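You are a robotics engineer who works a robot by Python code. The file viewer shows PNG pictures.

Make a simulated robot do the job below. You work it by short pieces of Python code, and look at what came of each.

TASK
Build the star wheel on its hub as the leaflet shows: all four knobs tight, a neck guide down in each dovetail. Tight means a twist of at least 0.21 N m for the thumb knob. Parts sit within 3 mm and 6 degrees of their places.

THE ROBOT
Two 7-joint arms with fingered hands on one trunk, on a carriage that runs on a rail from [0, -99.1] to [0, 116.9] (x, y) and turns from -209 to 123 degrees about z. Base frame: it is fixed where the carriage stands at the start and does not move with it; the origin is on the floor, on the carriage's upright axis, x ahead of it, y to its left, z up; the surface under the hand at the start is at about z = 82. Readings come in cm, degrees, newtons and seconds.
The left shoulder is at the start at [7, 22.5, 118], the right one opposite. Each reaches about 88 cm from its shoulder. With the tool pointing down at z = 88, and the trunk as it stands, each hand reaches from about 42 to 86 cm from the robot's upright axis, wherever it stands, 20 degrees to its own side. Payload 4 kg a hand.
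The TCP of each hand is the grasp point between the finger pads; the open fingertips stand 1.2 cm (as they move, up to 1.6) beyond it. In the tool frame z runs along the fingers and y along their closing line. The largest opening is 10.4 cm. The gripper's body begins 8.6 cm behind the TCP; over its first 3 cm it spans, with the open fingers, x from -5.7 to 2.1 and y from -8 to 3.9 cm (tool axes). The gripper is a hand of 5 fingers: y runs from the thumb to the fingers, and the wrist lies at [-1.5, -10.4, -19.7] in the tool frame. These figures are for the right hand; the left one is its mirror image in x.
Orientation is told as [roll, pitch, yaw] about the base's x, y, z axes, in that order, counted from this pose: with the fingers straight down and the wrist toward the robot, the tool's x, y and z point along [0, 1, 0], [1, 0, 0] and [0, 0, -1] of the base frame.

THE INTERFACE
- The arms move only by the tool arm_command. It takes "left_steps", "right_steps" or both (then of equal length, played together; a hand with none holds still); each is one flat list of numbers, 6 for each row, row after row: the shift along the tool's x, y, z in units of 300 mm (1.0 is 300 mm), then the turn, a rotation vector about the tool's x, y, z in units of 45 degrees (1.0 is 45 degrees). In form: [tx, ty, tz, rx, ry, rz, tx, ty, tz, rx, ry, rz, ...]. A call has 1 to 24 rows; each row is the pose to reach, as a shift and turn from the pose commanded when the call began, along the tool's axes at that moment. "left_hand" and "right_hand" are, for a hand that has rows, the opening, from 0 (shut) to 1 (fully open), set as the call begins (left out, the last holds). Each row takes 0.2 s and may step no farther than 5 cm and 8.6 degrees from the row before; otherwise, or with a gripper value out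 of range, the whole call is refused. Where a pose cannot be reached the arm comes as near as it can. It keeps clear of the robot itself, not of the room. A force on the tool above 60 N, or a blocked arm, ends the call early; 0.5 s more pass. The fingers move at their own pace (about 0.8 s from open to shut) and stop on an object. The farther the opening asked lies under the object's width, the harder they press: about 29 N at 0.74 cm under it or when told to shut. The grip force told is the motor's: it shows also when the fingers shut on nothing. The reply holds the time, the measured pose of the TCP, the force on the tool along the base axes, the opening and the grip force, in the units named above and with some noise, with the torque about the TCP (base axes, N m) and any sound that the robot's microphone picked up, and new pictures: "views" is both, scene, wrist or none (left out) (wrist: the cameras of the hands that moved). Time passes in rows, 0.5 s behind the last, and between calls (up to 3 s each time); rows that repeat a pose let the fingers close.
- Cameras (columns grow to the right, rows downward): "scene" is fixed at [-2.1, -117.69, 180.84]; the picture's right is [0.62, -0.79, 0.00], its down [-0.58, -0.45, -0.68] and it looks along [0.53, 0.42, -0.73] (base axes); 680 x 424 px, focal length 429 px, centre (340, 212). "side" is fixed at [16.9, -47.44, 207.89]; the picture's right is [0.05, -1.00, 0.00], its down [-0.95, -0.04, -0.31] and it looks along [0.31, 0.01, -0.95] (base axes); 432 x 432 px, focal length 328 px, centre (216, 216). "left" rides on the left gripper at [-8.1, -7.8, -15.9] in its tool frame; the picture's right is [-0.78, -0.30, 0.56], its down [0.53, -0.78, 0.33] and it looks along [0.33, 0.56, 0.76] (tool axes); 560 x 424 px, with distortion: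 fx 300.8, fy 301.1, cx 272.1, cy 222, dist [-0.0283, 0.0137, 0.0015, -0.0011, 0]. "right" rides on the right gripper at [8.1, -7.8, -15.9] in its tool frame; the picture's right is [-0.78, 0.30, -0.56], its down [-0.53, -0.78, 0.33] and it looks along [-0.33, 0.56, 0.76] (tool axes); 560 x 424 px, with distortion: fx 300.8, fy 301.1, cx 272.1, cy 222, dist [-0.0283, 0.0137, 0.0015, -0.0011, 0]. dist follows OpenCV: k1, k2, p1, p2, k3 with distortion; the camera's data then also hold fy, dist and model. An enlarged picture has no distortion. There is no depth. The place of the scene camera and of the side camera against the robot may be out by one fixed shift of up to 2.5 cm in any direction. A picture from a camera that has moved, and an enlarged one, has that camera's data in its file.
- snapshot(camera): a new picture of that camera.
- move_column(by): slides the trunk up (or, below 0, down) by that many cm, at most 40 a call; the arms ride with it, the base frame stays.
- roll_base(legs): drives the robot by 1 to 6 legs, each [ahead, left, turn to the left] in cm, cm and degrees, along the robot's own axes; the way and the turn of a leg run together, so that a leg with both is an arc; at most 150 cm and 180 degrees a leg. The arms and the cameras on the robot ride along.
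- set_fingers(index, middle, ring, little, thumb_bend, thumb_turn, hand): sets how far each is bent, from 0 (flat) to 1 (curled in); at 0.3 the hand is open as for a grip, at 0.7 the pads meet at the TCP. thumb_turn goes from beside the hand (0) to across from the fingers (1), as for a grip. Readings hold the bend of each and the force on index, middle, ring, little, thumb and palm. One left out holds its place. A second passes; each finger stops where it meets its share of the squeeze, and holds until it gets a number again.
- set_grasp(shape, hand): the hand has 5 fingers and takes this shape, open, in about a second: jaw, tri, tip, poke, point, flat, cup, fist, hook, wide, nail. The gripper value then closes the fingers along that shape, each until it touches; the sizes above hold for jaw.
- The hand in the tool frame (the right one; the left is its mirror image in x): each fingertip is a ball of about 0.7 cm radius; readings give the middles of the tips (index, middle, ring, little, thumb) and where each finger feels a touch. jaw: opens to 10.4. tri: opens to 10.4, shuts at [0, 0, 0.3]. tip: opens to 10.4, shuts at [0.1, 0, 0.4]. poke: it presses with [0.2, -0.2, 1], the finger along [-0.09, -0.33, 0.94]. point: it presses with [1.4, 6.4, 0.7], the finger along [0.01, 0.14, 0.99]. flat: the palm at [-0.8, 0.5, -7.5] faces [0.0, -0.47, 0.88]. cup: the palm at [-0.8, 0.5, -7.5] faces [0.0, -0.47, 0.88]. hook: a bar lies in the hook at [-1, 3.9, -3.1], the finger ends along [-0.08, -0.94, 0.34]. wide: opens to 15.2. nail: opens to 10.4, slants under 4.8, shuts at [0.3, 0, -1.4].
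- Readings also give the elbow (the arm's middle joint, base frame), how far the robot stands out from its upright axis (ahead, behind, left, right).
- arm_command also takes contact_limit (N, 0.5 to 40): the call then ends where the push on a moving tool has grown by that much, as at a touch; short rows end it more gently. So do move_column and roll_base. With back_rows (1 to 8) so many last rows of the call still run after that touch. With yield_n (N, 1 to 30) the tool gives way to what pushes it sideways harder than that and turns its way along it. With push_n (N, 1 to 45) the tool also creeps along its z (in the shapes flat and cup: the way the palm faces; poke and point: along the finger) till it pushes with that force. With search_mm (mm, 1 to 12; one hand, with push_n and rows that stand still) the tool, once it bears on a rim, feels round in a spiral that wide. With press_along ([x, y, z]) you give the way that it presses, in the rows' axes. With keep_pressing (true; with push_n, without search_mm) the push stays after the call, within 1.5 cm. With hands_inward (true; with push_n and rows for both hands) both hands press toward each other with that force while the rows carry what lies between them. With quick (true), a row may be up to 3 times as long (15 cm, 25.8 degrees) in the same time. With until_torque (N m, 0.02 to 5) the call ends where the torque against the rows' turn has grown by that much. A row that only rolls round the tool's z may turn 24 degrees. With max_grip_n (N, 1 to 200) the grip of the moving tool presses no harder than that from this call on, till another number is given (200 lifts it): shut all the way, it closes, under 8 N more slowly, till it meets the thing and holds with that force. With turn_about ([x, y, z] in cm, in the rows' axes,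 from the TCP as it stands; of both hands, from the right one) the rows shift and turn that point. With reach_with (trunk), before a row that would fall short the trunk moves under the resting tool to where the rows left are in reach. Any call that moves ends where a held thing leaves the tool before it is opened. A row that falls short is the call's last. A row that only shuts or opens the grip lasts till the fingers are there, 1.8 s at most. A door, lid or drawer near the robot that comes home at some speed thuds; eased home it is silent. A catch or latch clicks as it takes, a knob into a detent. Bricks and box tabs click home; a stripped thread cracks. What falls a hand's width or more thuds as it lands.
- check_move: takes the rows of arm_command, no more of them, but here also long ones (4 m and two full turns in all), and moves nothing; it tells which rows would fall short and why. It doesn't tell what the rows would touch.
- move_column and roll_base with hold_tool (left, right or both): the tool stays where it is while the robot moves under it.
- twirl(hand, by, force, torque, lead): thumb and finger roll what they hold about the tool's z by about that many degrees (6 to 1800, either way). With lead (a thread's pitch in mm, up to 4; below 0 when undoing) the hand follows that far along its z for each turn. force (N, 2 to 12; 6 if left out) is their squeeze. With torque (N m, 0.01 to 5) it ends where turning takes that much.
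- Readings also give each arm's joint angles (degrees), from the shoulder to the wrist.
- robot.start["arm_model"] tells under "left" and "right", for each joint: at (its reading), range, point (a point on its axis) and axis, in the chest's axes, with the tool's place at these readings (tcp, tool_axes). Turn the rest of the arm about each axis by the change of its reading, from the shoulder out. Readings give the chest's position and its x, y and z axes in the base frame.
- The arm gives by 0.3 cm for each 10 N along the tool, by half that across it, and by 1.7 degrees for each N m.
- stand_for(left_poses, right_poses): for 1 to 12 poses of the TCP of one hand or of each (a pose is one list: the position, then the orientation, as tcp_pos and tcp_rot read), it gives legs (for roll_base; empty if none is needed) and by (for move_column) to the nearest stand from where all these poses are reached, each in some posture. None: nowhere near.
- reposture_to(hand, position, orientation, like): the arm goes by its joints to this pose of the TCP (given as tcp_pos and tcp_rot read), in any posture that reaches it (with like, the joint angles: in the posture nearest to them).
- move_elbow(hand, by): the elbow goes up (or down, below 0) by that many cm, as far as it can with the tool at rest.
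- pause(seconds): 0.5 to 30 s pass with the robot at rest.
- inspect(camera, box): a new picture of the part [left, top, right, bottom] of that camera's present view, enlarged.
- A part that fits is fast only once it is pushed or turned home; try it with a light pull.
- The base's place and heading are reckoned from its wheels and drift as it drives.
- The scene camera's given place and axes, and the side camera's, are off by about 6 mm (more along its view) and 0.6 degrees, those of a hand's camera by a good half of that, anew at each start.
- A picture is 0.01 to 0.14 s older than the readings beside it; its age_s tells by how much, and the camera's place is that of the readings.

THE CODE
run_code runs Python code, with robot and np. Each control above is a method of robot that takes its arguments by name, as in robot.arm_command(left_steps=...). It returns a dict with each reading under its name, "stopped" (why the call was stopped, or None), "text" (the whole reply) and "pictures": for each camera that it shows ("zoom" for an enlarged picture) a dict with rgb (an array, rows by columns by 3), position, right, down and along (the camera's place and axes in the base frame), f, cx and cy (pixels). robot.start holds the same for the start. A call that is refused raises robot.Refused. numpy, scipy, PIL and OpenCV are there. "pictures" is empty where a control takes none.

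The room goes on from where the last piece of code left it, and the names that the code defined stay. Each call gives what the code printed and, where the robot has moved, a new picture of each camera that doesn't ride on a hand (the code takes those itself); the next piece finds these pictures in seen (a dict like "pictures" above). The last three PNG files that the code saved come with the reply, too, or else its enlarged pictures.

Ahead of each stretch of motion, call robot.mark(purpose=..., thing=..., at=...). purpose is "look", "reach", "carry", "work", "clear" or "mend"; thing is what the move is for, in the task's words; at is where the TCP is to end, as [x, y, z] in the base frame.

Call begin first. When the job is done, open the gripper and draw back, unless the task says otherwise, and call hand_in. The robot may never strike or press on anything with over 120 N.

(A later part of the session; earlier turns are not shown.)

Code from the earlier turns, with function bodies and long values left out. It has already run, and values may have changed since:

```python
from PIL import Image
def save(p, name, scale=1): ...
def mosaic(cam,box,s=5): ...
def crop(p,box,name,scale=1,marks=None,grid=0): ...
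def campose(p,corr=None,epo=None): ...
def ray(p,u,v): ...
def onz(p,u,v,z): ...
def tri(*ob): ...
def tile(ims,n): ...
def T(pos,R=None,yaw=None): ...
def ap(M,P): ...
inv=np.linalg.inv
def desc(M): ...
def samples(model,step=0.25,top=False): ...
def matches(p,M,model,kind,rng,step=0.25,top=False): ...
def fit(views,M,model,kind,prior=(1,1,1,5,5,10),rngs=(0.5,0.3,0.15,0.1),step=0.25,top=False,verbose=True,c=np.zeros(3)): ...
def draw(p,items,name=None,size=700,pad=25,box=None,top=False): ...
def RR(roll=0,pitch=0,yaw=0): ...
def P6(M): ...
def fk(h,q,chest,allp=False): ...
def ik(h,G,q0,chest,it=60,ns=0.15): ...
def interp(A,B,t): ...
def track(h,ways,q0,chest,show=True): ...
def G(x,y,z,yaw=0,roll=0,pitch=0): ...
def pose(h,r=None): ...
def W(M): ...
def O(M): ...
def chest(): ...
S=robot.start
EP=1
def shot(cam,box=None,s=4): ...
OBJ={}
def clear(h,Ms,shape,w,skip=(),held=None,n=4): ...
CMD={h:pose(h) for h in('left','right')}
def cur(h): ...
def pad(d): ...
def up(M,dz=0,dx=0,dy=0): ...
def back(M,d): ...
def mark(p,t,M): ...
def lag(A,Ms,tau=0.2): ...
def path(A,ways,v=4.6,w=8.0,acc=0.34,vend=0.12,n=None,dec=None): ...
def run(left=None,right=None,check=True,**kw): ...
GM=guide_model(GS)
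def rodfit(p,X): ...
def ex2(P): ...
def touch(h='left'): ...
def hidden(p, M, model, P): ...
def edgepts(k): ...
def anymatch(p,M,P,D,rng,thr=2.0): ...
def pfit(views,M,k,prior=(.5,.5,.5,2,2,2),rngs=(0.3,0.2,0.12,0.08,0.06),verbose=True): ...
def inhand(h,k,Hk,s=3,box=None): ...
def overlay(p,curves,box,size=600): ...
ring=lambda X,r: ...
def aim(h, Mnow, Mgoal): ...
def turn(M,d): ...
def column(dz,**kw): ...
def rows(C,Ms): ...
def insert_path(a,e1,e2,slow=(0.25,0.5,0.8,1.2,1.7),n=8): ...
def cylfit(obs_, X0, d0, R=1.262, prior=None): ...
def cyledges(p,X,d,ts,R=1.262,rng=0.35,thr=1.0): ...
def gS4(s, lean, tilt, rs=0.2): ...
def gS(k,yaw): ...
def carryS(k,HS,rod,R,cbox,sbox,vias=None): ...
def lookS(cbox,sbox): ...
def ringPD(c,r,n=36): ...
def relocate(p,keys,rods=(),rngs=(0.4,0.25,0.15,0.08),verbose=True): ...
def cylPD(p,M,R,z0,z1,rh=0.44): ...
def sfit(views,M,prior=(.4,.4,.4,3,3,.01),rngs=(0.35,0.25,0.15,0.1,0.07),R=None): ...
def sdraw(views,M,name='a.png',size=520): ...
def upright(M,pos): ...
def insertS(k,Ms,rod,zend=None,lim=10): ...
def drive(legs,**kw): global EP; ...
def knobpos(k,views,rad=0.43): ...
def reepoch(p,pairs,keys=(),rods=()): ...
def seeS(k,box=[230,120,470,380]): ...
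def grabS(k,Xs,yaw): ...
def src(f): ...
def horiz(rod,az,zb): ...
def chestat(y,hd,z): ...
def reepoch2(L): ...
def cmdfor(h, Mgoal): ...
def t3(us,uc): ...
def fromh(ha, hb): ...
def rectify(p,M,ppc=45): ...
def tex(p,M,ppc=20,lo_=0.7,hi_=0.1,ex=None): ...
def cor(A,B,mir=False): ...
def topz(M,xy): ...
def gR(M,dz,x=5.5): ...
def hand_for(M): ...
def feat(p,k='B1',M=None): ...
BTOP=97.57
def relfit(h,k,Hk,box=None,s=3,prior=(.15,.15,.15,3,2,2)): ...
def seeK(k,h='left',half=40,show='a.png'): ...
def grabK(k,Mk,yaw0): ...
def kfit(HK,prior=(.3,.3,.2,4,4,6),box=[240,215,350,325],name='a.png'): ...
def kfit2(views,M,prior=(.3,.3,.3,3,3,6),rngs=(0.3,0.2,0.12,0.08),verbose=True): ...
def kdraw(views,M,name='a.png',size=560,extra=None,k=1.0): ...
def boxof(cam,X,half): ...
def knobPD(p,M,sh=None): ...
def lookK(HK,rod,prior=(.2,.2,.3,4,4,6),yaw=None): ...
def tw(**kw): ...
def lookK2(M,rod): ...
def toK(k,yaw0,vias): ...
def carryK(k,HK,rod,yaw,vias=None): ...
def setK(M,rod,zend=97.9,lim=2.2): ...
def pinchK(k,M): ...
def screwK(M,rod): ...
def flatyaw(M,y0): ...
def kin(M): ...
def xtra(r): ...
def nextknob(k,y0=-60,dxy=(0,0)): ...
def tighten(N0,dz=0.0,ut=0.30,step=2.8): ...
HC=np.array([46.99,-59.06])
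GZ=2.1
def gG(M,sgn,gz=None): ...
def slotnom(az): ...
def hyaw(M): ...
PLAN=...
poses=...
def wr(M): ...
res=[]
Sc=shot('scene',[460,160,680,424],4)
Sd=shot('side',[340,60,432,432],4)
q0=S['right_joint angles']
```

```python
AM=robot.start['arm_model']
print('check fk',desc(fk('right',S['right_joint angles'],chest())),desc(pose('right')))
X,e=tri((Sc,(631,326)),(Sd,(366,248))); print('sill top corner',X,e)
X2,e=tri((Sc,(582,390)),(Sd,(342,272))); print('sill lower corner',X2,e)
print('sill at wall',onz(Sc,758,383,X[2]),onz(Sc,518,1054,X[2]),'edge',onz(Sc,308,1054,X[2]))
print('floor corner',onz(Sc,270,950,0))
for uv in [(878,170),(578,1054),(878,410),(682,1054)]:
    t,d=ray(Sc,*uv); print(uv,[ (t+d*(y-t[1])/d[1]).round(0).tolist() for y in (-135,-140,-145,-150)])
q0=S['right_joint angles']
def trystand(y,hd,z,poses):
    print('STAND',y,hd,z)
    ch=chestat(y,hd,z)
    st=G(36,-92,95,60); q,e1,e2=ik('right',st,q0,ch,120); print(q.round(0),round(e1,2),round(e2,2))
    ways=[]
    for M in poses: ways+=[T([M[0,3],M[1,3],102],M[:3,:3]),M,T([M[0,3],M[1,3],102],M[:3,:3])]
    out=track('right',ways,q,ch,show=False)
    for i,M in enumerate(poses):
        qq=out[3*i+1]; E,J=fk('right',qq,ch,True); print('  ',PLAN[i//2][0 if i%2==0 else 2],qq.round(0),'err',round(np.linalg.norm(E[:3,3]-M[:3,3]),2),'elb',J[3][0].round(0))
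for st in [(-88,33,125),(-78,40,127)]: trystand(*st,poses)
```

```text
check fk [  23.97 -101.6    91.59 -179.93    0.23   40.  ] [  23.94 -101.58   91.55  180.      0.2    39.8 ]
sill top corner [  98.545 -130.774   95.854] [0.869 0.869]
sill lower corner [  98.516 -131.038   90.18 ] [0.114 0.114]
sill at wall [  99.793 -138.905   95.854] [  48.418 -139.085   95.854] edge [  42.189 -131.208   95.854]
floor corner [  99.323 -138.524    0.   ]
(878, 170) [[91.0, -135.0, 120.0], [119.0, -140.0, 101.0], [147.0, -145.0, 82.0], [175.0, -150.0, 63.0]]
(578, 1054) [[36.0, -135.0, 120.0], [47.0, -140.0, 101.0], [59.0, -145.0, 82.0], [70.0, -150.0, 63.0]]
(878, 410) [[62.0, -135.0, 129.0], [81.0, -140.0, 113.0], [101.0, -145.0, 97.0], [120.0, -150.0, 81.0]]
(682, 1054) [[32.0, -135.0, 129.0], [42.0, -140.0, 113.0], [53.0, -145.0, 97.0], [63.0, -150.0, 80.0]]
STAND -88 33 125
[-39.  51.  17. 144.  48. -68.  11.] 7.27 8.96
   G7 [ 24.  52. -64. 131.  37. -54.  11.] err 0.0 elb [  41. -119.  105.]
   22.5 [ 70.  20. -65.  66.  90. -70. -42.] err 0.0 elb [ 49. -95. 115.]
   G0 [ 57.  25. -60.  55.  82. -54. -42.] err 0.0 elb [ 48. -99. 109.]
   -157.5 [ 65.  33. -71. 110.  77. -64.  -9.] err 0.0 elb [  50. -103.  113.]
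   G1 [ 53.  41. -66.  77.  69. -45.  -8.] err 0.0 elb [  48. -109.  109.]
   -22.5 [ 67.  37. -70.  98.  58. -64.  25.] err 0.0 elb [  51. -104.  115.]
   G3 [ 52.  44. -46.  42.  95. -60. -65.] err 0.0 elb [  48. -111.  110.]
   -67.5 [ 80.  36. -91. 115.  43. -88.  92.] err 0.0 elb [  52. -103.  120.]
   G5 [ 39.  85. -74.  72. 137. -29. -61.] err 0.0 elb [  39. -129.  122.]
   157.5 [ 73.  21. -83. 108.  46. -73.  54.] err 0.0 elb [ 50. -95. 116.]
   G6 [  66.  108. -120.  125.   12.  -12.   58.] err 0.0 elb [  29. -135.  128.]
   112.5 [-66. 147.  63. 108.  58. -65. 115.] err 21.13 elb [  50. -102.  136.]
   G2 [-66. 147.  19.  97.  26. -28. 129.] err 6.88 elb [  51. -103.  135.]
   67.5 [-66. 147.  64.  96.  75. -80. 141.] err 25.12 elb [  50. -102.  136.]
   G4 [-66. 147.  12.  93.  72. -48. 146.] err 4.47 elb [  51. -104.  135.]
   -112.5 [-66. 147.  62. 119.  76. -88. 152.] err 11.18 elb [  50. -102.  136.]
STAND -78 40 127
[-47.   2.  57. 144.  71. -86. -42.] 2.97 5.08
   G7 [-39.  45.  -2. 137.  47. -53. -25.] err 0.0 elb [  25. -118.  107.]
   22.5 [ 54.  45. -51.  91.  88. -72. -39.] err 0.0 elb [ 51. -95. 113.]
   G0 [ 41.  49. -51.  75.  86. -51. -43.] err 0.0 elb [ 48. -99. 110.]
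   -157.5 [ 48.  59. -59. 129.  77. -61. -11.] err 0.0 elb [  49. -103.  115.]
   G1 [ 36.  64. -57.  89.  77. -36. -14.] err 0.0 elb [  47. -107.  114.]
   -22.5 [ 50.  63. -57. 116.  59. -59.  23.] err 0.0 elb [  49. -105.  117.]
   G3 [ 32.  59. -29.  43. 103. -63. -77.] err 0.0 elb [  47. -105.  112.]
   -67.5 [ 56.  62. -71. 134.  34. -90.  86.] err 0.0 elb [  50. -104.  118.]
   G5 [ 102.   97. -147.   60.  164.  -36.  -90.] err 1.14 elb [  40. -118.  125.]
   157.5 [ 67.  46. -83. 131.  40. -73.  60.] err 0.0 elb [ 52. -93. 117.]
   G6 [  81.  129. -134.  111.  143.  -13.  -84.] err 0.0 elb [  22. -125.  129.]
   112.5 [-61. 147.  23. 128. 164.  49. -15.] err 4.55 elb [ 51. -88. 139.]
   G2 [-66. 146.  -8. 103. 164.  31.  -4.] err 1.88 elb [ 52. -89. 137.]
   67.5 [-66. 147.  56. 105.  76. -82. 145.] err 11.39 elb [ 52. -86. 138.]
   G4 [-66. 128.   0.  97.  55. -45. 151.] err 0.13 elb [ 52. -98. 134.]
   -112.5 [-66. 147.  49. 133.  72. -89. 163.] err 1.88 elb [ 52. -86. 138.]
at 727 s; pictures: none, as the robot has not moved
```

```python
def gL(M,sgn,gz=None): return M@T([0,0,gz or GZ],RR(0,0,0 if sgn>0 else 180))
def trystand(y,hd,z,PL,q=None,st=None):
    print('STAND',y,hd,z); ch=chestat(y,hd,z); ps=[]
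    for k,s,az in PL:
        f=gL if abs(s)==2 else gG
        ps+=[f(OBJ[k],np.sign(s)),f(slotnom(az),np.sign(s))]
    if q is None: q,e1,e2=ik('right',G(50,-85,102,30),[20,40,-30,100,50,-80,0],ch,120); print(q.round(0),round(e1,2),round(e2,2))
    ways=[]
    for M in ps: ways+=[T([M[0,3],M[1,3],102],M[:3,:3]),M,T([M[0,3],M[1,3],102],M[:3,:3])]
    out=track('right',ways,q,ch,show=False); sh=ap(ch,[7,-22.5,0])
    for i,M in enumerate(ps):
        qq=out[3*i+1]; E,J=fk('right',qq,ch,True); print('  ',PL[i//2][0 if i%2==0 else 2],round(hyaw(M)),qq.round(0),'err',round(np.linalg.norm(E[:3,3]-M[:3,3]),2),'elb',J[3][0].round(0),'d %.1f'%np.linalg.norm(wr(M)-sh))
PA=[('G0',-1,-157.5),('G1',1,-22.5),('G3',1,-67.5),('G5',-1,157.5),('G6',-1,112.5),('G2',-1,67.5),('G4',1,-112.5)]
PB=[('G0',-1,-157.5),('G1',1,-67.5),('G5',-1,157.5),('G6',-1,112.5),('G2',-1,67.5),('G3',2,-22.5),('G4',1,-112.5)]
trystand(-76,26,120,PA); trystand(-73,12,121,PB)
for s,az in((1,22.5),(1,-67.5),(-1,22.5),(2,22.5)): trystand(-35.8,-20.3,125,[('G7',s,az)],q=np.array(S['right_joint angles']))
```

```text
STAND -76 26 120
[ 30.  87. -24. 141.  64. -71.  52.] 0.0 0.0
   G0 90 [ 55.  34. -56.  70.  83. -62. -42.] err 0.0 elb [ 46. -98. 104.] d 56.5
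   -157.5 112 [ 69.  44. -69. 122.  89. -67. -13.] err 0.0 elb [  48. -103.  112.] d 35.4
   G1 70 [ 55.  50. -66.  86.  79. -49. -16.] err 0.0 elb [  45. -107.  108.] d 51.1
   -22.5 68 [ 72.  47. -70. 108.  69. -65.  19.] err 0.0 elb [  48. -104.  113.] d 41.9
   G3 76 [ 59.  46. -48.  38.  98. -70. -73.] err 0.0 elb [  46. -105.  108.] d 63.8
   -67.5 22 [ 86.  48. -88. 128.  50. -87.  85.] err 0.0 elb [  48. -104.  118.] d 32.5
   G5 48 [ 42.  81. -63.  57. 133. -49. -69.] err 0.0 elb [  36. -121.  115.] d 60.0
   157.5 68 [ 79.  31. -82. 125.  55. -74.  54.] err 0.0 elb [ 50. -95. 115.] d 33.9
   G6 47 [  77.  119. -114.  117.  110.  -23.  -46.] err 0.0 elb [  17. -127.  123.] d 38.0
   112.5 22 [  98.   14. -100.  110.   58.  -87.  103.] err 0.0 elb [ 49. -84. 124.] d 41.3
   G2 24 [ 61.  63. -81. 102.  42. -51.  57.] err 0.0 elb [  43. -113.  112.] d 44.7
   67.5 -22 [ 104.    3. -110.   86.   77.  -96.  130.] err 0.0 elb [ 46. -78. 128.] d 51.0
   G4 -43 [ 68.  66. -89.  96.  42. -82. 109.] err 0.0 elb [  43. -114.  114.] d 47.2
   -112.5 -22 [ 112.   22. -114.  127.   79.  -98.  150.] err 0.0 elb [ 48. -90. 131.] d 33.3
STAND -73 12 121
[ 60.  67. -55. 133.  61. -75.  44.] 0.0 0.0
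   G0 90 [ 62.  15. -63.  52.  87. -63. -54.] err 0.0 elb [ 42. -94. 106.] d 61.0
   -157.5 112 [ 71.  31. -73. 114.  91. -68. -22.] err 0.0 elb [  43. -103.  112.] d 39.4
   G1 70 [ 59.  31. -67.  72.  80. -53. -28.] err 0.0 elb [  41. -104.  106.] d 55.8
   -67.5 22 [ 84.  34. -88. 120.  49. -82.  77.] err 0.0 elb [  44. -105.  118.] d 36.5
   G5 48 [ 54.  53. -47.  37. 102. -65. -70.] err 0.0 elb [  35. -116.  110.] d 64.0
   157.5 68 [ 78.  20. -83. 119.  56. -70.  45.] err 0.0 elb [ 45. -96. 115.] d 37.2
   G6 47 [ 56.  98. -92. 110. 113. -23. -46.] err 0.0 elb [  17. -127.  122.] d 41.3
   112.5 22 [ 93.   3. -97. 104.  54. -84.  95.] err 0.0 elb [ 45. -86. 123.] d 44.0
   G2 24 [ 63.  45. -81.  90.  45. -51.  45.] err 0.0 elb [  39. -111.  110.] d 49.4
   67.5 -22 [  99.  -10. -105.   78.   71.  -95.  122.] err 0.0 elb [ 42. -79. 126.] d 53.7
   G3 -14 [ 69.  35. -81.  59.  44. -57.  63.] err 0.0 elb [  42. -105.  111.] d 59.5
   -22.5 -22 [ 100.   11. -106.   95.   66.  -93.  119.] err 0.0 elb [ 45. -91. 126.] d 47.7
   G4 -43 [ 70.  47. -89.  83.  40. -80. 102.] err 0.0 elb [  39. -112.  113.] d 52.0
   -112.5 -22 [ 109.   12. -112.  121.   74.  -94.  142.] err 0.0 elb [ 44. -92. 131.] d 36.3
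STAND -35.8 -20.3 125
   G7 93 [ 46.  55. -62.  86. 104. -78. -93.] err 0.0 elb [  4. -90. 111.] d 50.9
   22.5 112 [ 78.   6. -75.  45. 109. -94. -93.] err 0.0 elb [ 30. -72. 118.] d 62.4
STAND -35.8 -20.3 125
   G7 93 [ 46.  55. -62.  86. 104. -78. -93.] err 0.0 elb [  4. -90. 111.] d 50.9
   -67.5 22 [ 67.  44. -70. 101.  67. -60.  12.] err 0.0 elb [ 14. -89. 116.] d 45.1
STAND -35.8 -20.3 125
   G7 -87 [  71.   47. -106.  113.   42.  -98.  143.] err 0.0 elb [ 12. -89. 116.] d 39.7
   22.5 -68 [  94.    3. -107.   80.   67.  -96.  126.] err 0.0 elb [ 31. -71. 127.] d 53.1
STAND -35.8 -20.3 125
   G7 3 [ 11.  62. -35. 117.  41. -49.  23.] err 0.0 elb [ -7. -89. 108.] d 38.1
   22.5 22 [ 66.  24. -69.  94.  55. -67.  22.] err 0.0 elb [ 22. -81. 113.] d 48.2
at 727 s; pictures: none, as the robot has not moved
```

```python
a=cur('left'); ch=W(chest())
pk=ap(ch,[40,38,-23]); park=G(pk[0],pk[1],pk[2],-45)
Ls=[a,a]+path(a,[(up(a,3.8),1.6),park],v=4.4,w=7.0)
b=cur('right'); gg=gL(OBJ['G7'],1); hov=up(gg,3.6)
Rs=[b]*3+path(b,[(G(31.5,-83,90.5,-8),3.0),hov],v=3.6,w=6.5,n=len(Ls)-4)+[hov]
print(len(Ls),len(Rs),pk)
print(clear('left',lag(a,Ls)[6:],'tri',4.4,n=3)); print(clear('right',lag(b,Rs),'tri',6,n=3)); print(clear('right',[gg],'tri',5.0,n=4))
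d,n=pad({'left':Ls,'right':Rs})
print(robot.check_move(left_steps=rows(CMD['left'],[O(M) for M in d['left'][:24]]),right_steps=rows(CMD['right'],[O(M) for M in d['right'][:24]]))['text'])
track('left',[O(up(a,3.8)),O(park)],S['left_joint angles'],chest());
```

```text
15 15 [ 50.784 -13.961 101.922]
[(0.61, 'K4', 0, [-0.7, 2.9, 0.4]), (1.84, 'B1', 0, [1.0, 2.9, 0.4]), (1.89, 'rodNL', 0, [-0.7, 2.9, 0.4])]
[(2.92, 'G7', 33, [-1.0, 3.7, 0.4]), (4.64, 'rails', 25, [-1.0, 3.7, 0.4]), (4.71, 'table', 33, [0.7, 3.7, 0.4])]
[(0.12, 'G7', 0, [-1.0, 3.2, 0.4]), (1.09, 'table', 0, [0.7, 3.2, 0.4]), (3.8, 'rails', 0, [-1.0, 3.2, 0.4]), (6.79, 'W2', 0, [0.8, 3.3, -3.7])]
every row is in reach
left fingertips at the last pose, as now bent (base frame): [[51.8, -16.1, 101.5], [52.7, -14.4, 101.6], [52.5, -12.0, 108.5], [53.2, -11.0, 109.0], [49.6, -12.7, 101.7]]
right fingertips at the last pose, as now bent (base frame): [[39.4, -76.3, 87.4], [40.0, -78.0, 87.4], [33.4, -79.9, 93.4], [33.3, -81.1, 93.9], [28.1, -77.7, 87.6]]
[  44.11  -54.8   102.96    0.13   -0.24 -110.53] [ 62.  24. -58. 101.  82. -78. -23.] err 0.0 elbow [ 46. -16. 111.]
[ 50.82 -14.03 101.92   0.     0.   -44.93] [ 39. 106. -53. 129.  89. -35.   4.] err 0.0 elbow [ 22.  15. 132.]
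at 727 s; pictures: scene, side
```

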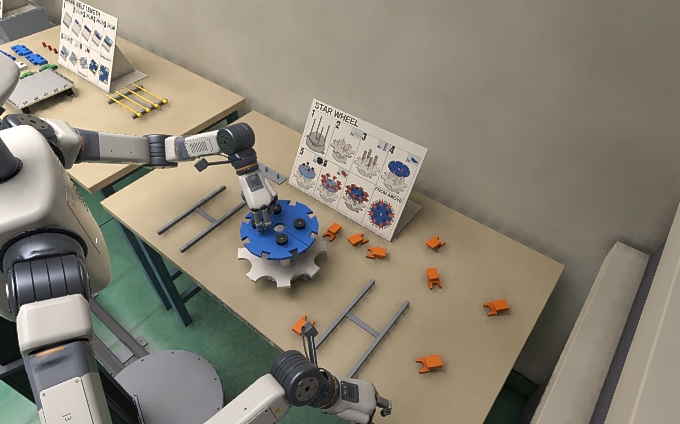

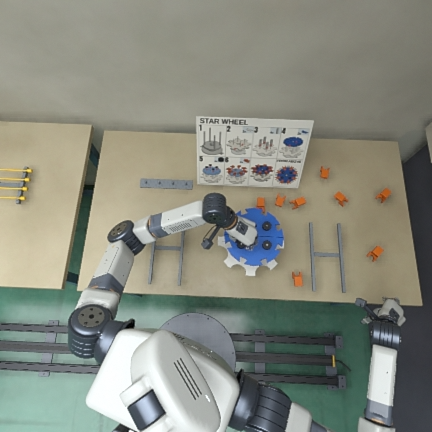

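```python
GZ=2.02
mark('reach','neck guide',hov)
r=run(left=Ls,right=Rs,lw=0.43,rw=0.49)
def gbox(M,cam='right',m=25):
    p0=dict(robot.snapshot(camera=cam)['pictures'][cam]); p0['cam']=cam; p0['ep']=EP
    return p0
Hr=shot('right',None,2); save(Hr,'a.png')
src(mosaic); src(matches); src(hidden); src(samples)
```

```text
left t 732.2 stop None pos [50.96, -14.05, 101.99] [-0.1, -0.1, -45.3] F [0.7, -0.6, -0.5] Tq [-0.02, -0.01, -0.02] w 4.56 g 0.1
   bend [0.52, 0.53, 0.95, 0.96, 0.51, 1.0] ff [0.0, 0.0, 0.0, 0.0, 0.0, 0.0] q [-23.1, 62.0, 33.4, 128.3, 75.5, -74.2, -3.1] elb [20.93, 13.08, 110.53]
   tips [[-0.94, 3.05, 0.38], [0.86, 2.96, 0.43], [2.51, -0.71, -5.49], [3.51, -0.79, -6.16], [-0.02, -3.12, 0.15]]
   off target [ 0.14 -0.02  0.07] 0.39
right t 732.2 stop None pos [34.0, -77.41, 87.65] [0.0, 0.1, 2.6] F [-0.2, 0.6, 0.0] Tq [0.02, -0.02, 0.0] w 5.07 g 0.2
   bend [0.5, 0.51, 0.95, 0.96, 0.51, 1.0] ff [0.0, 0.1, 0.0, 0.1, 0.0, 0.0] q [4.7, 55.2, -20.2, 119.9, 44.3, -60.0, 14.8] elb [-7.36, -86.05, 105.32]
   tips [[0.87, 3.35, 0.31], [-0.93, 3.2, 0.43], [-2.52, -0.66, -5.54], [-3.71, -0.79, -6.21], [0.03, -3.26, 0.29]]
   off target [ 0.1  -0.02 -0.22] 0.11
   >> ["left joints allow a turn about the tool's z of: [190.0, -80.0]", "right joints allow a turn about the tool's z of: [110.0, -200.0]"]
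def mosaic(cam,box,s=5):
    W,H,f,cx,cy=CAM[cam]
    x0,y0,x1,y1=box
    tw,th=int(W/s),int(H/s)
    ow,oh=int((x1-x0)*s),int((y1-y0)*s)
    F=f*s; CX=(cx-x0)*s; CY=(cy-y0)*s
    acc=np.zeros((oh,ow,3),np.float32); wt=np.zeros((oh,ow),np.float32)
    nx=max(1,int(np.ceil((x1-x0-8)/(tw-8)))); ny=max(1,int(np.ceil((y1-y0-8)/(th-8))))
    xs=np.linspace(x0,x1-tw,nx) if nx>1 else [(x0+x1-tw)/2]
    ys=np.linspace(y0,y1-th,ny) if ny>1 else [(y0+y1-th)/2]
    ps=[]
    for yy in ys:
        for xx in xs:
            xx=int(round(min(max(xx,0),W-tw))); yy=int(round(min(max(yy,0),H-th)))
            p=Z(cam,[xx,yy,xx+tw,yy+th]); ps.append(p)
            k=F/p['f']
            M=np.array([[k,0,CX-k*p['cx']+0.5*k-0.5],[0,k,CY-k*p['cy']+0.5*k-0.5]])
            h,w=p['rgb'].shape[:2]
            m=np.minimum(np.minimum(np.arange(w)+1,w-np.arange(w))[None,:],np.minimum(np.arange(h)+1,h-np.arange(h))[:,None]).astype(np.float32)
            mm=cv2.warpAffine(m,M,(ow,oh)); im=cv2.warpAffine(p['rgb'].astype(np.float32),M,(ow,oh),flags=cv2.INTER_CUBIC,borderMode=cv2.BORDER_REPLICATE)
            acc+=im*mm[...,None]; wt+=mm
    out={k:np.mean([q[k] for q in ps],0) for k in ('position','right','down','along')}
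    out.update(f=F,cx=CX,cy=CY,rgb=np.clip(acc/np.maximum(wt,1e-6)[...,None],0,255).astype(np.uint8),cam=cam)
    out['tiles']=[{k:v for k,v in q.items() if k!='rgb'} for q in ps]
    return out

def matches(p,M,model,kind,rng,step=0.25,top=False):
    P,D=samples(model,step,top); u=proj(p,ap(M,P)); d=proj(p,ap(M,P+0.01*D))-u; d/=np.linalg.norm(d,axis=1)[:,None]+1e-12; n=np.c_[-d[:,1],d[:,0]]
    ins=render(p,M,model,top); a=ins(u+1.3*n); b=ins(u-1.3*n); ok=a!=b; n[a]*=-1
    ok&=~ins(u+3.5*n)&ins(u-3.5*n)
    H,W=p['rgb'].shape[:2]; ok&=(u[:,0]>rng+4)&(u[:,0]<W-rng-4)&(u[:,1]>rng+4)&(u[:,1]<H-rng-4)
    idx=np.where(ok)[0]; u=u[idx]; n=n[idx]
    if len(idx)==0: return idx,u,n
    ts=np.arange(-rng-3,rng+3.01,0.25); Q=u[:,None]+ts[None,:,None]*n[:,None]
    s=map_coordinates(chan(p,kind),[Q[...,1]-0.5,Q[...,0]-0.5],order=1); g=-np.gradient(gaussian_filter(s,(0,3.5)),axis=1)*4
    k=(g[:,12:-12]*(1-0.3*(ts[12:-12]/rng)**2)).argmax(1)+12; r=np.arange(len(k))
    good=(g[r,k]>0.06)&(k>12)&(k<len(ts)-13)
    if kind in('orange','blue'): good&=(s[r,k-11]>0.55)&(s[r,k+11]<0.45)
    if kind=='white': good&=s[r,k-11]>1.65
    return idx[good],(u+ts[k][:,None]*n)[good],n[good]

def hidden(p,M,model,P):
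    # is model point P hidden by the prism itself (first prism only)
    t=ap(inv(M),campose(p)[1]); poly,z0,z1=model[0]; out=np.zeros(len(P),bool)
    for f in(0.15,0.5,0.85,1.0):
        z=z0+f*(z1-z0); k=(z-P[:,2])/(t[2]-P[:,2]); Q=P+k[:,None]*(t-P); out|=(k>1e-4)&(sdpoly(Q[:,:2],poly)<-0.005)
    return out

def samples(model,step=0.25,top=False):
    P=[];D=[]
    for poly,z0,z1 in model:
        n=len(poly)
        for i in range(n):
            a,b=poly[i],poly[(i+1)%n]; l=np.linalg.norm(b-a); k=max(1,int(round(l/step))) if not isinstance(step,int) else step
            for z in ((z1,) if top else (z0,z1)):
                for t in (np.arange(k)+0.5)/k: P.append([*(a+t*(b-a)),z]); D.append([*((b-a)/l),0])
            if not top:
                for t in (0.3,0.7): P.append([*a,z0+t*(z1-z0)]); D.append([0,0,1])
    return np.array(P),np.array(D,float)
at 732 s; pictures: scene, side, a.png
```

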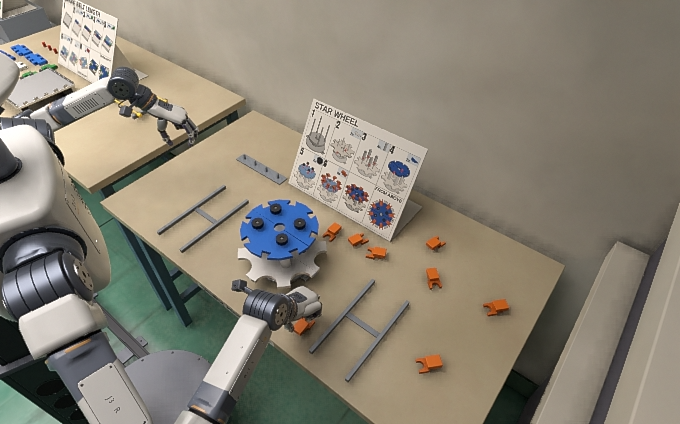

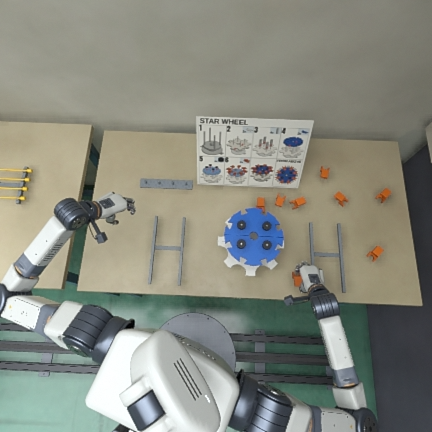

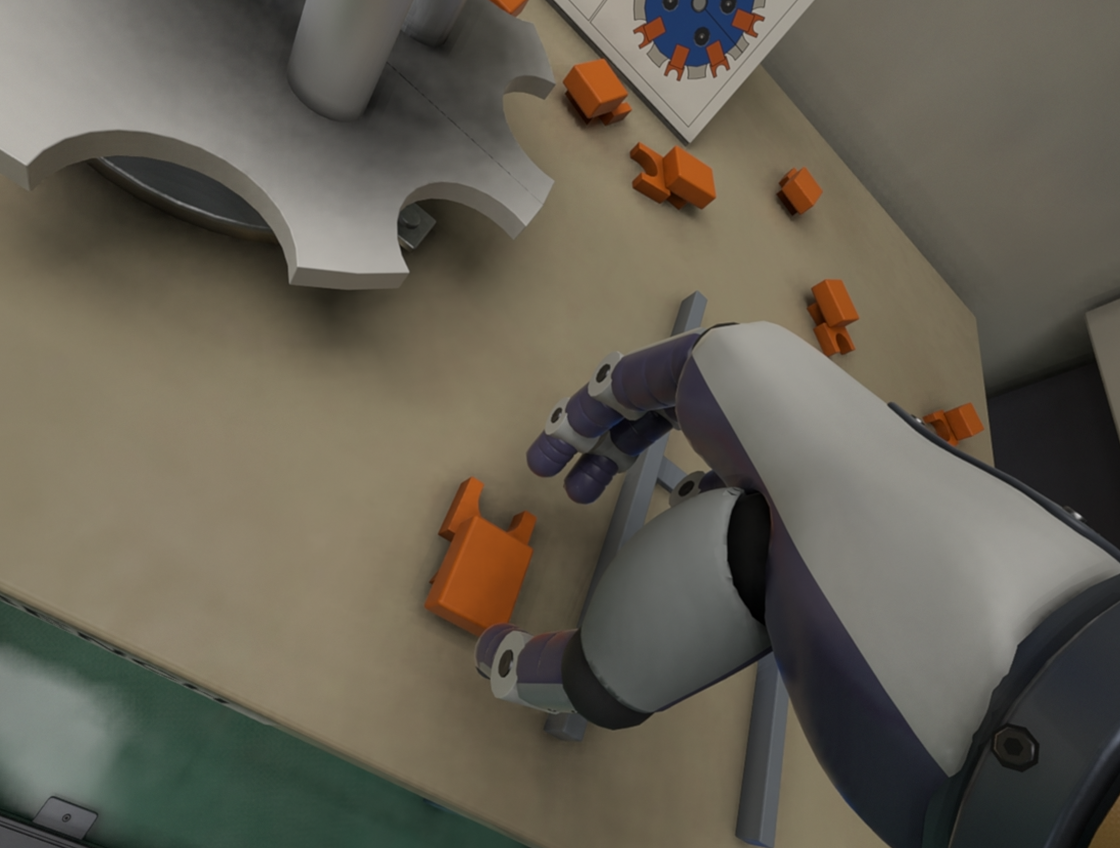

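```python
def gshot(M,half=45,s=6):
    return shot('right',boxof('right',ap(M,[1,0,1.2]),half),s)
Hg=gshot(OBJ['G7'])
M7=fit([Hg],OBJ['G7'],GM,'orange',prior=(.5,.5,.3,.3,.3,4),rngs=(0.5,0.3,0.15,0.1),step=0.1)
M7b=fit([Hg],OBJ['G7'],GM,'orange',prior=(.5,.5,.01,.3,.3,4),rngs=(0.5,0.3,0.15,0.1),step=0.1)
a1=draw(Hg,[(M7,GM)],size=800); Image.fromarray(tile([a1,crop(Hg,[0,0,540,540],None,1.48)],2)).save('a.png')
SC=shot('scene',boxof('scene',[47,-59,97.5],48),6); SD=shot('side',boxof('side',[47,-59,97.5],36),6)
for k in('B1','B2'): print(k,desc(OBJ[k])); N=pfit([SC,SD],OBJ[k],k)
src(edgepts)
save(SC,'b.png',1.6); save(SD,'c.png',2)
```

```text
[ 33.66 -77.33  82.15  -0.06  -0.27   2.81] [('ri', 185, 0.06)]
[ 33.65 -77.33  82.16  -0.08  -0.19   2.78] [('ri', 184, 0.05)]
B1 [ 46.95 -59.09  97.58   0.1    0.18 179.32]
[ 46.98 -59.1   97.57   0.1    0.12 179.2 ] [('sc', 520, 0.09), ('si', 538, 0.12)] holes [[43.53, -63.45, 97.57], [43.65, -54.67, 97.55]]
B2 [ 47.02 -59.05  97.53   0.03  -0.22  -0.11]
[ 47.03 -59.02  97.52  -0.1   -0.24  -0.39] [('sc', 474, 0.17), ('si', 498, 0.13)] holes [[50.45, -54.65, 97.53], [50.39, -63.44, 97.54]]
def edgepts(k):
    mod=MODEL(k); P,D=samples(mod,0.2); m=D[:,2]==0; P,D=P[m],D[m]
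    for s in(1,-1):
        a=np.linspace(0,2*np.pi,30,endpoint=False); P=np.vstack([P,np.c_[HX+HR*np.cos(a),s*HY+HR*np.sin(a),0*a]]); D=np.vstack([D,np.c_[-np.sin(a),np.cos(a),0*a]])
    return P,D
at 732 s; pictures: a.png, b.png, c.png
```

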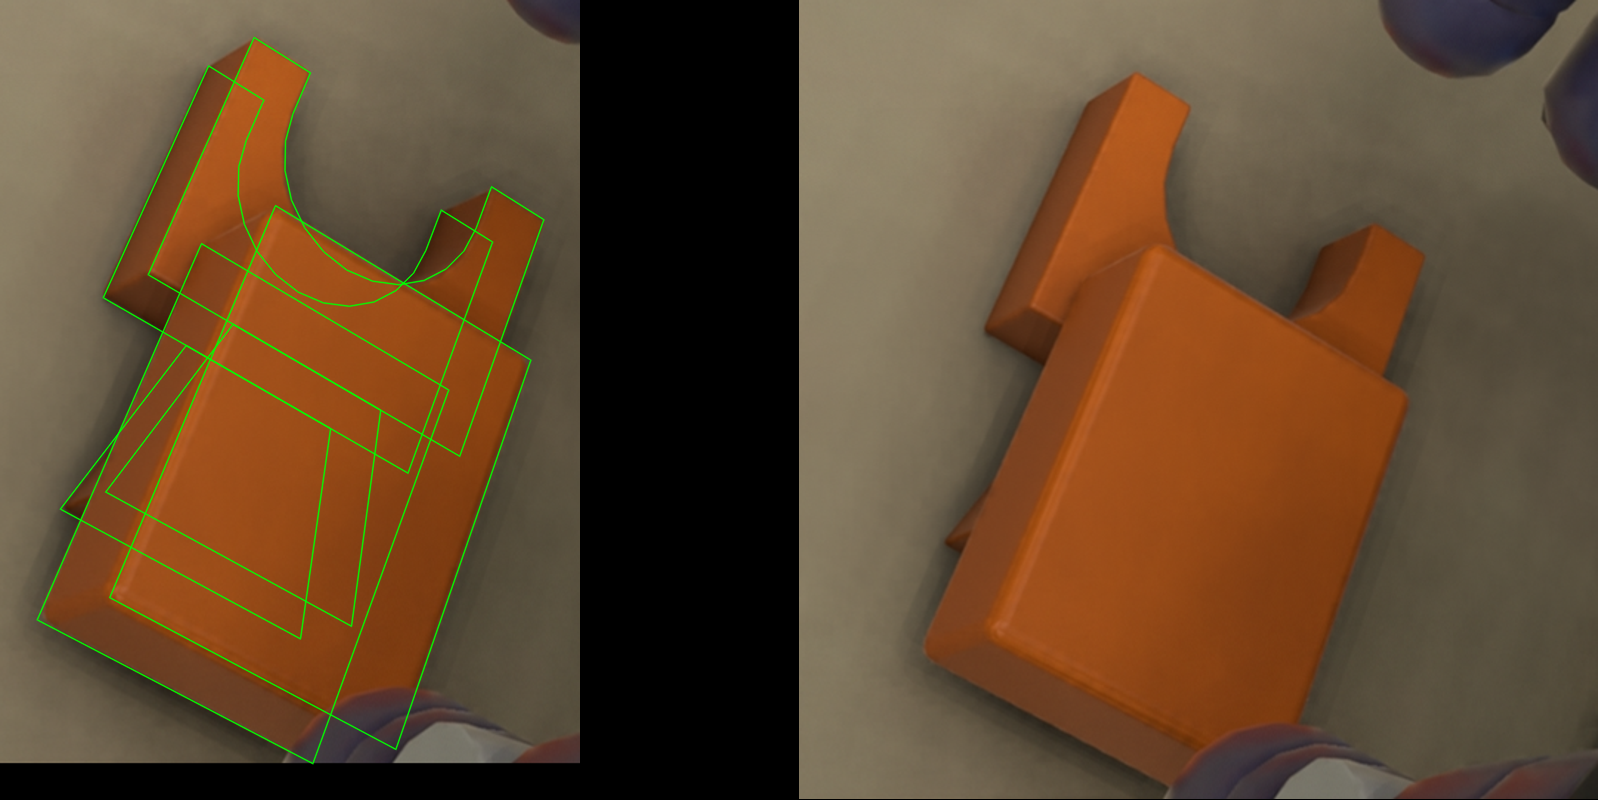

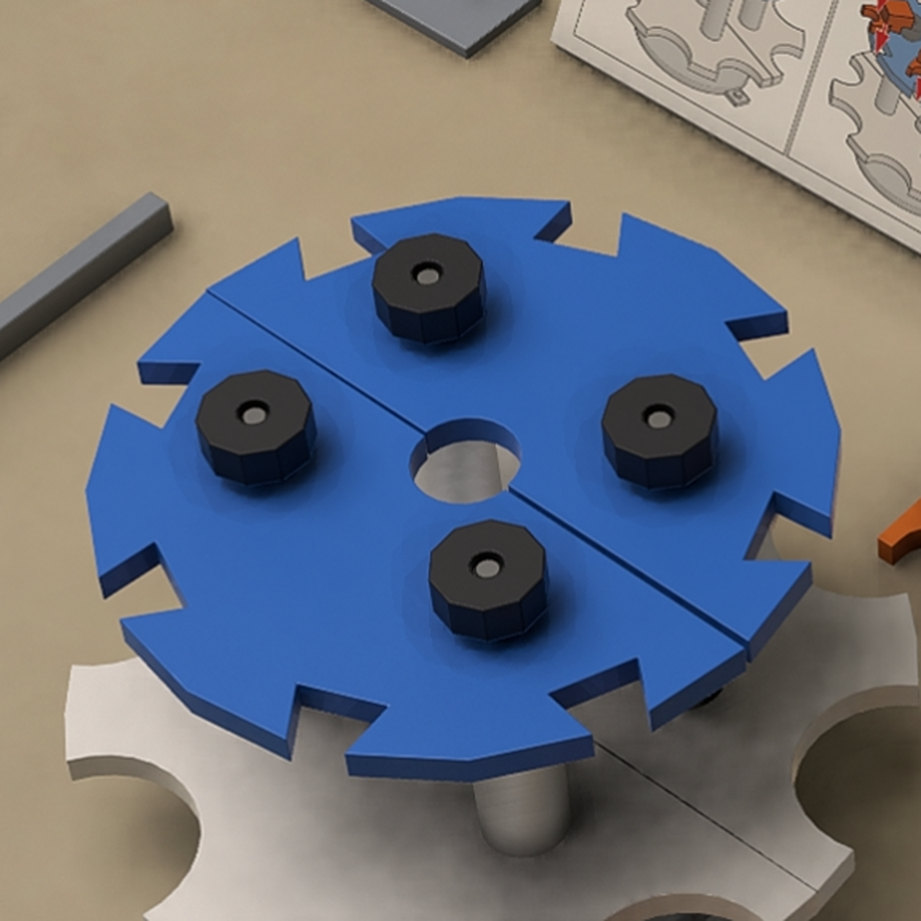

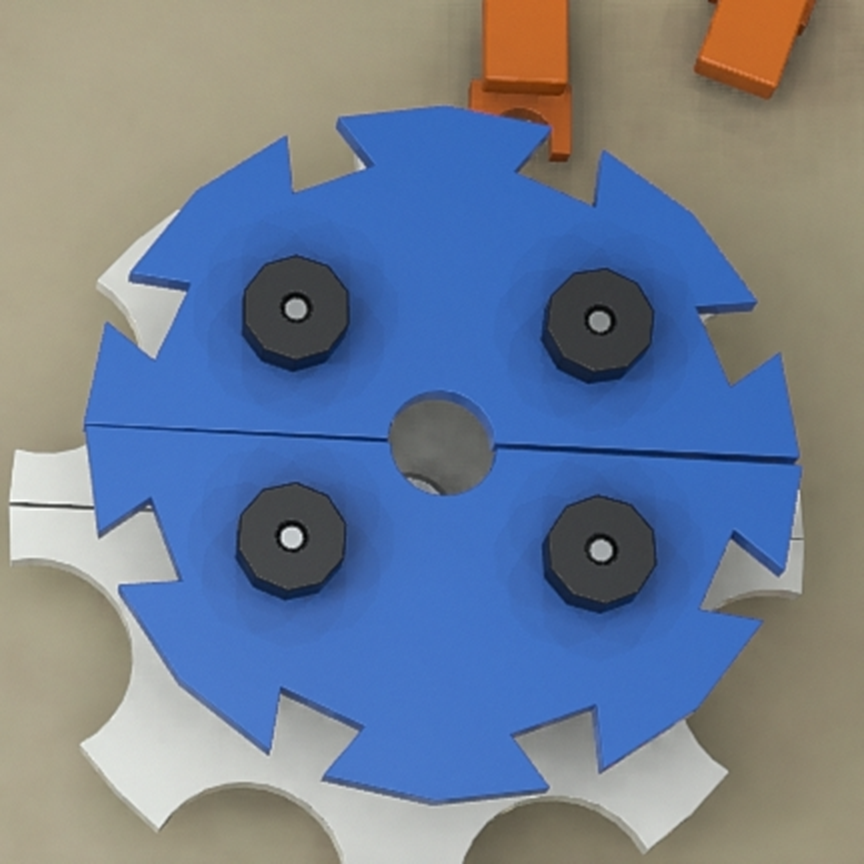

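```python
OBJ['B1']=pfit([SC,SD],OBJ['B1'],'B1',verbose=False); OBJ['B2']=pfit([SC,SD],OBJ['B2'],'B2',verbose=False); OBJ['G7']=M7b
def gin(M,prior=(.4,.4,.4,3,3,4),name='a.png',verbose=True,rngs=(0.4,0.25,0.15,0.1)):
    p=gshot(M,half=56); N=fit([p],M,GM,'orange',prior=prior,rngs=rngs,step=0.1,verbose=verbose)
    H=inv(W(pose('right')))@N
    if name: draw(p,[(N,GM)],name,size=640,pad=90)
    print('  in tool',H[:3,3].round(2)); return N,H,p
a=cur('right'); g=cmdfor('right',gL(M7b,1))
mark('reach','neck guide',g)
r=run(right=path(a,[g],v=1.6,acc=0.4,dec=0.2)+[g])
N,H,p=gin(M7b,prior=(.4,.4,.3,.3,.3,4))
```

```text
right t 733.6 stop None pos [33.7, -77.31, 84.22] [0.0, -0.1, 2.9] F [0.1, 0.1, -0.6] Tq [-0.03, 0.0, -0.03] w 5.07 g 0.1
   bend [0.5, 0.51, 0.95, 0.96, 0.51, 1.0] ff [0.1, 0.1, 0.0, 0.0, 0.0, 0.0] q [2.3, 53.5, -21.9, 116.4, 42.0, -55.3, 12.7] elb [-8.2, -85.23, 104.19]
   tips [[0.87, 3.35, 0.31], [-0.93, 3.2, 0.43], [-2.52, -0.66, -5.54], [-3.71, -0.79, -6.21], [0.03, -3.26, 0.29]]
   off target [-0.    0.09 -0.06] 0.13
   >> ["right joints allow a turn about the tool's z of: [120.0, -200.0]"]
[ 33.75 -77.46  81.97   0.05  -0.2    3.1 ] [('ri', 164, 0.05)]
  in tool [-0.24  0.14  2.25]
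at 734 s; pictures: scene, side, a.png
```

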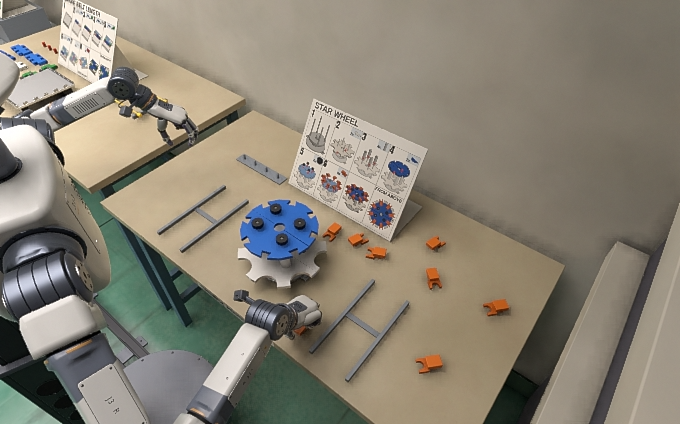

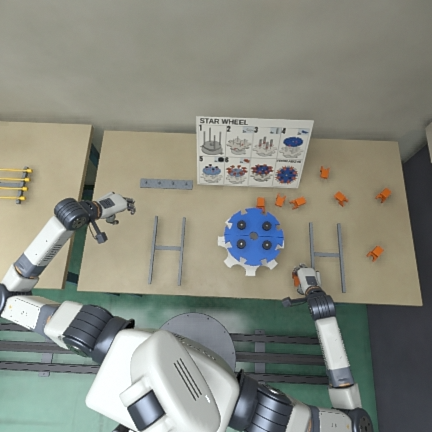

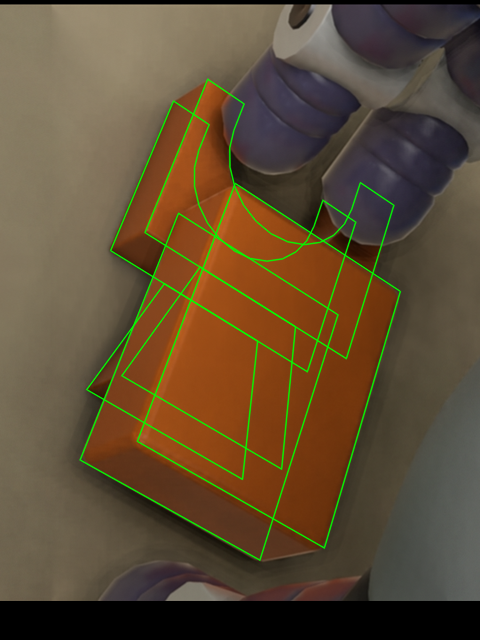

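```python
a=cur('right'); mark('reach','neck guide',a)
r=run(right=[a]*5,rw=0.0,max_grip_n=16,check=False); touch('right')
N,H,p=gin(N,prior=(.4,.4,.3,2,2,4))
```

```text
right t 735.8 stop None pos [33.68, -77.33, 84.22] [0.0, -0.1, 3.0] F [-0.2, 0.8, -0.1] Tq [0.01, -0.01, 0.0] w 3.0 g 15.7
   bend [0.59, 0.59, 1.0, 1.0, 0.58, 1.0] ff [7.3, 7.3, 0.0, 0.0, 14.8, 0.0] q [2.3, 53.6, -21.9, 116.4, 42.0, -55.3, 12.6] elb [-8.2, -85.23, 104.19]
   tips [[0.92, 2.14, 0.42], [-0.84, 2.22, 0.41], [-2.56, -0.61, -6.35], [-3.6, -0.69, -6.89], [-0.07, -2.4, 0.22]]
   off target [-0.02  0.04 -0.04] 0.16
   >> ["right joints allow a turn about the tool's z of: [120.0, -200.0]"]
   ['right_touch: [[0.9, 1.63, 0.34], [-0.87, 1.74, 0.4], -, -, [-0.09, -1.89, 0.33]]']
[ 33.61 -77.42  81.96   0.72  -0.17   2.66] [('ri', 133, 0.05)]
  in tool [-0.18  0.02  2.26]
at 736 s; pictures: scene, side, a.png
```

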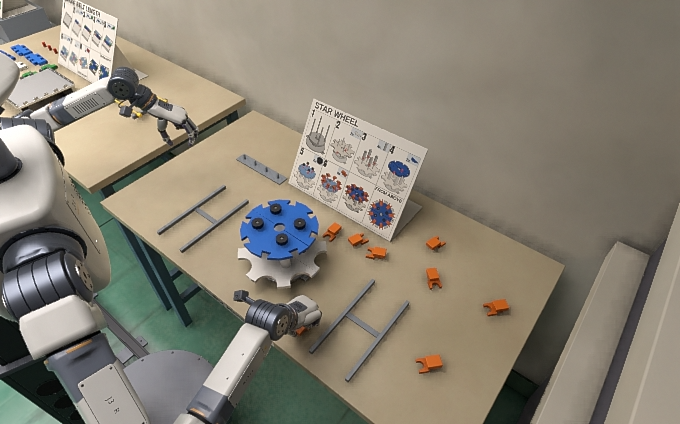

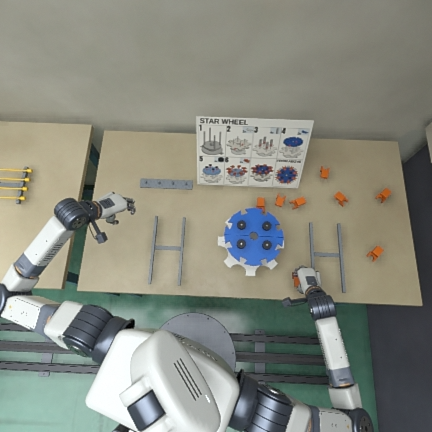

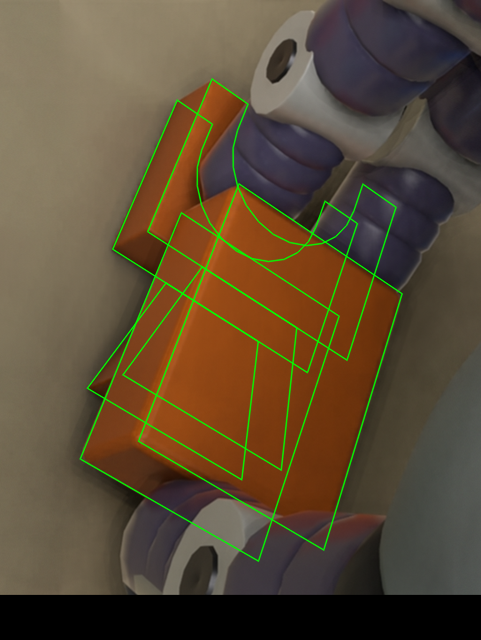

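```python
R0=9.2
def slot(az):
    az=(az+180)%360-180; k='B2' if abs(az)<90 else 'B1'; l=az if k=='B2' else (az%360)-180
    M=OBJ[k]@T([R0*np.cos(np.radians(l)),R0*np.sin(np.radians(l)),-0.911],yaw=l); return M
def alongfix(N,p,z):
    t=campose(p)[1]; c=ap(N,[0.3,0,1.4]); d=(c-t)/np.linalg.norm(c-t); return T(d*(z-N[2,3])/d[2])@N
Nf=alongfix(N,p,82.13); HG=inv(W(pose('right')))@Nf; print(HG[:3,3].round(2),desc(Nf))
a=cur('right'); az=22.5; tgt=up(slot(az),0.911+0.55)@inv(HG); print(desc(tgt))
def at(M,x,y,z): return T([x,y,z],M[:3,:3])
ways=[(up(a,4),1.5),(at(interp(a,tgt,0.3),36,-74.5,103.4),6.0),(up(tgt,3.0),1.6),tgt]
Ms=path(a,ways,v=3.8,w=6,acc=0.25,dec=0.14)+[tgt]
print(len(Ms),clear('right',lag(a,Ms)[6:],'tri',3.5,held=('G7',HG),n=5))
print([desc(M)[[0,1,2,5]].round(1).tolist() for M in Ms])
```

```text
[-0.1  -0.06  2.09] [ 33.52 -77.34  82.13   0.72  -0.17   2.66]
[ 55.56 -55.42 100.19 179.89   0.91 112.37]
18 [(0.58, 'B2', 33, [-1.0, 0.7, 2.1]), (1.2, 'K3', 33, [-0.0, -2.4, 0.2]), (1.72, 'K1', 14, [1.0, -0.2, 2.1]), (1.73, 'K2', 18, [-1.2, -0.2, 2.1]), (2.0, 'rodFR', 16, [-0.7, 2.4, 2.1])]
[[33.6, -77.3, 85.2, 92.8], [33.6, -77.3, 87.0, 92.8], [33.8, -77.0, 89.8, 93.4], [34.4, -76.4, 93.3, 94.8], [35.0, -75.7, 97.0, 96.2], [35.9, -74.7, 100.4, 97.8], [37.9, -72.6, 102.8, 99.9], [40.6, -70.1, 103.4, 101.9], [43.2, -67.4, 103.3, 103.8], [46.0, -64.8, 103.3, 105.7], [48.6, -62.2, 103.3, 107.5], [51.0, -59.9, 103.2, 109.2], [53.0, -57.9, 103.2, 110.6], [54.6, -56.3, 103.2, 111.7], [55.5, -55.4, 102.1, 112.4], [55.6, -55.4, 100.9, 112.4], [55.6, -55.4, 100.2, 112.4], [55.6, -55.4, 100.2, 112.4]]
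at 736 s; pictures: none, as the robot has not moved
```

```python
Nf=T(Nf[:3,3],yaw=desc(Nf)[5]); HG=inv(W(pose('right')))@Nf
tgt=up(slot(az),0.911+0.55)@inv(HG)
ways=[(up(a,4),1.5),(at(interp(a,tgt,0.3),36,-74.5,103.2),6.0),(up(tgt,2.8),1.6),tgt]
Ms=path(a,ways,v=3.8,w=6,acc=0.25,dec=0.14)+[tgt]
mark('carry','neck guide',tgt)
r=run(right=Ms); touch('right')
Mg=W(pose('right'))@HG
Hl=shot('right',[60,100,400,424],4); relocate(Hl,['B1','B2'],[])
Cc=shot('scene',boxof('scene',Mg[:3,3],30),6); Ss=shot('side',boxof('side',Mg[:3,3],24),6)
save(Hl,'a.png'); Image.fromarray(tile([draw(Cc,[(Mg,GM)],size=600,pad=90),draw(Ss,[(Mg,GM)],size=600,pad=70)],2)).save('b.png')
```

```text
right t 739.7 stop None pos [55.71, -55.73, 100.4] [-0.1, -0.4, 22.1] F [0.6, 0.1, 0.0] Tq [0.02, 0.0, 0.02] w 3.0 g 15.6
   bend [0.59, 0.59, 1.0, 1.0, 0.58, 1.0] ff [7.4, 7.3, 0.0, 0.0, 14.7, 0.0] q [53.2, 15.3, -46.9, 93.6, 44.3, -81.0, 10.5] elb [21.63, -75.72, 106.33]
   tips [[0.92, 2.14, 0.42], [-0.84, 2.22, 0.41], [-2.45, -0.53, -6.53], [-3.66, -0.65, -6.97], [-0.07, -2.4, 0.22]]
   off target [ 0.06 -0.22  0.21] 0.38
   >> ["right joints allow a turn about the tool's z of: [70.0, -110.0]"]
   ['right_touch: [[0.88, 1.69, 0.42], [-0.91, 1.72, 0.44], -, -, [-0.02, -1.83, 0.29]]']
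  reloc [ 0.04  0.02 -0.05] [-0.12  0.04  0.05] 267 0.15
at 740 s; pictures: scene, side, a.png, b.png
```

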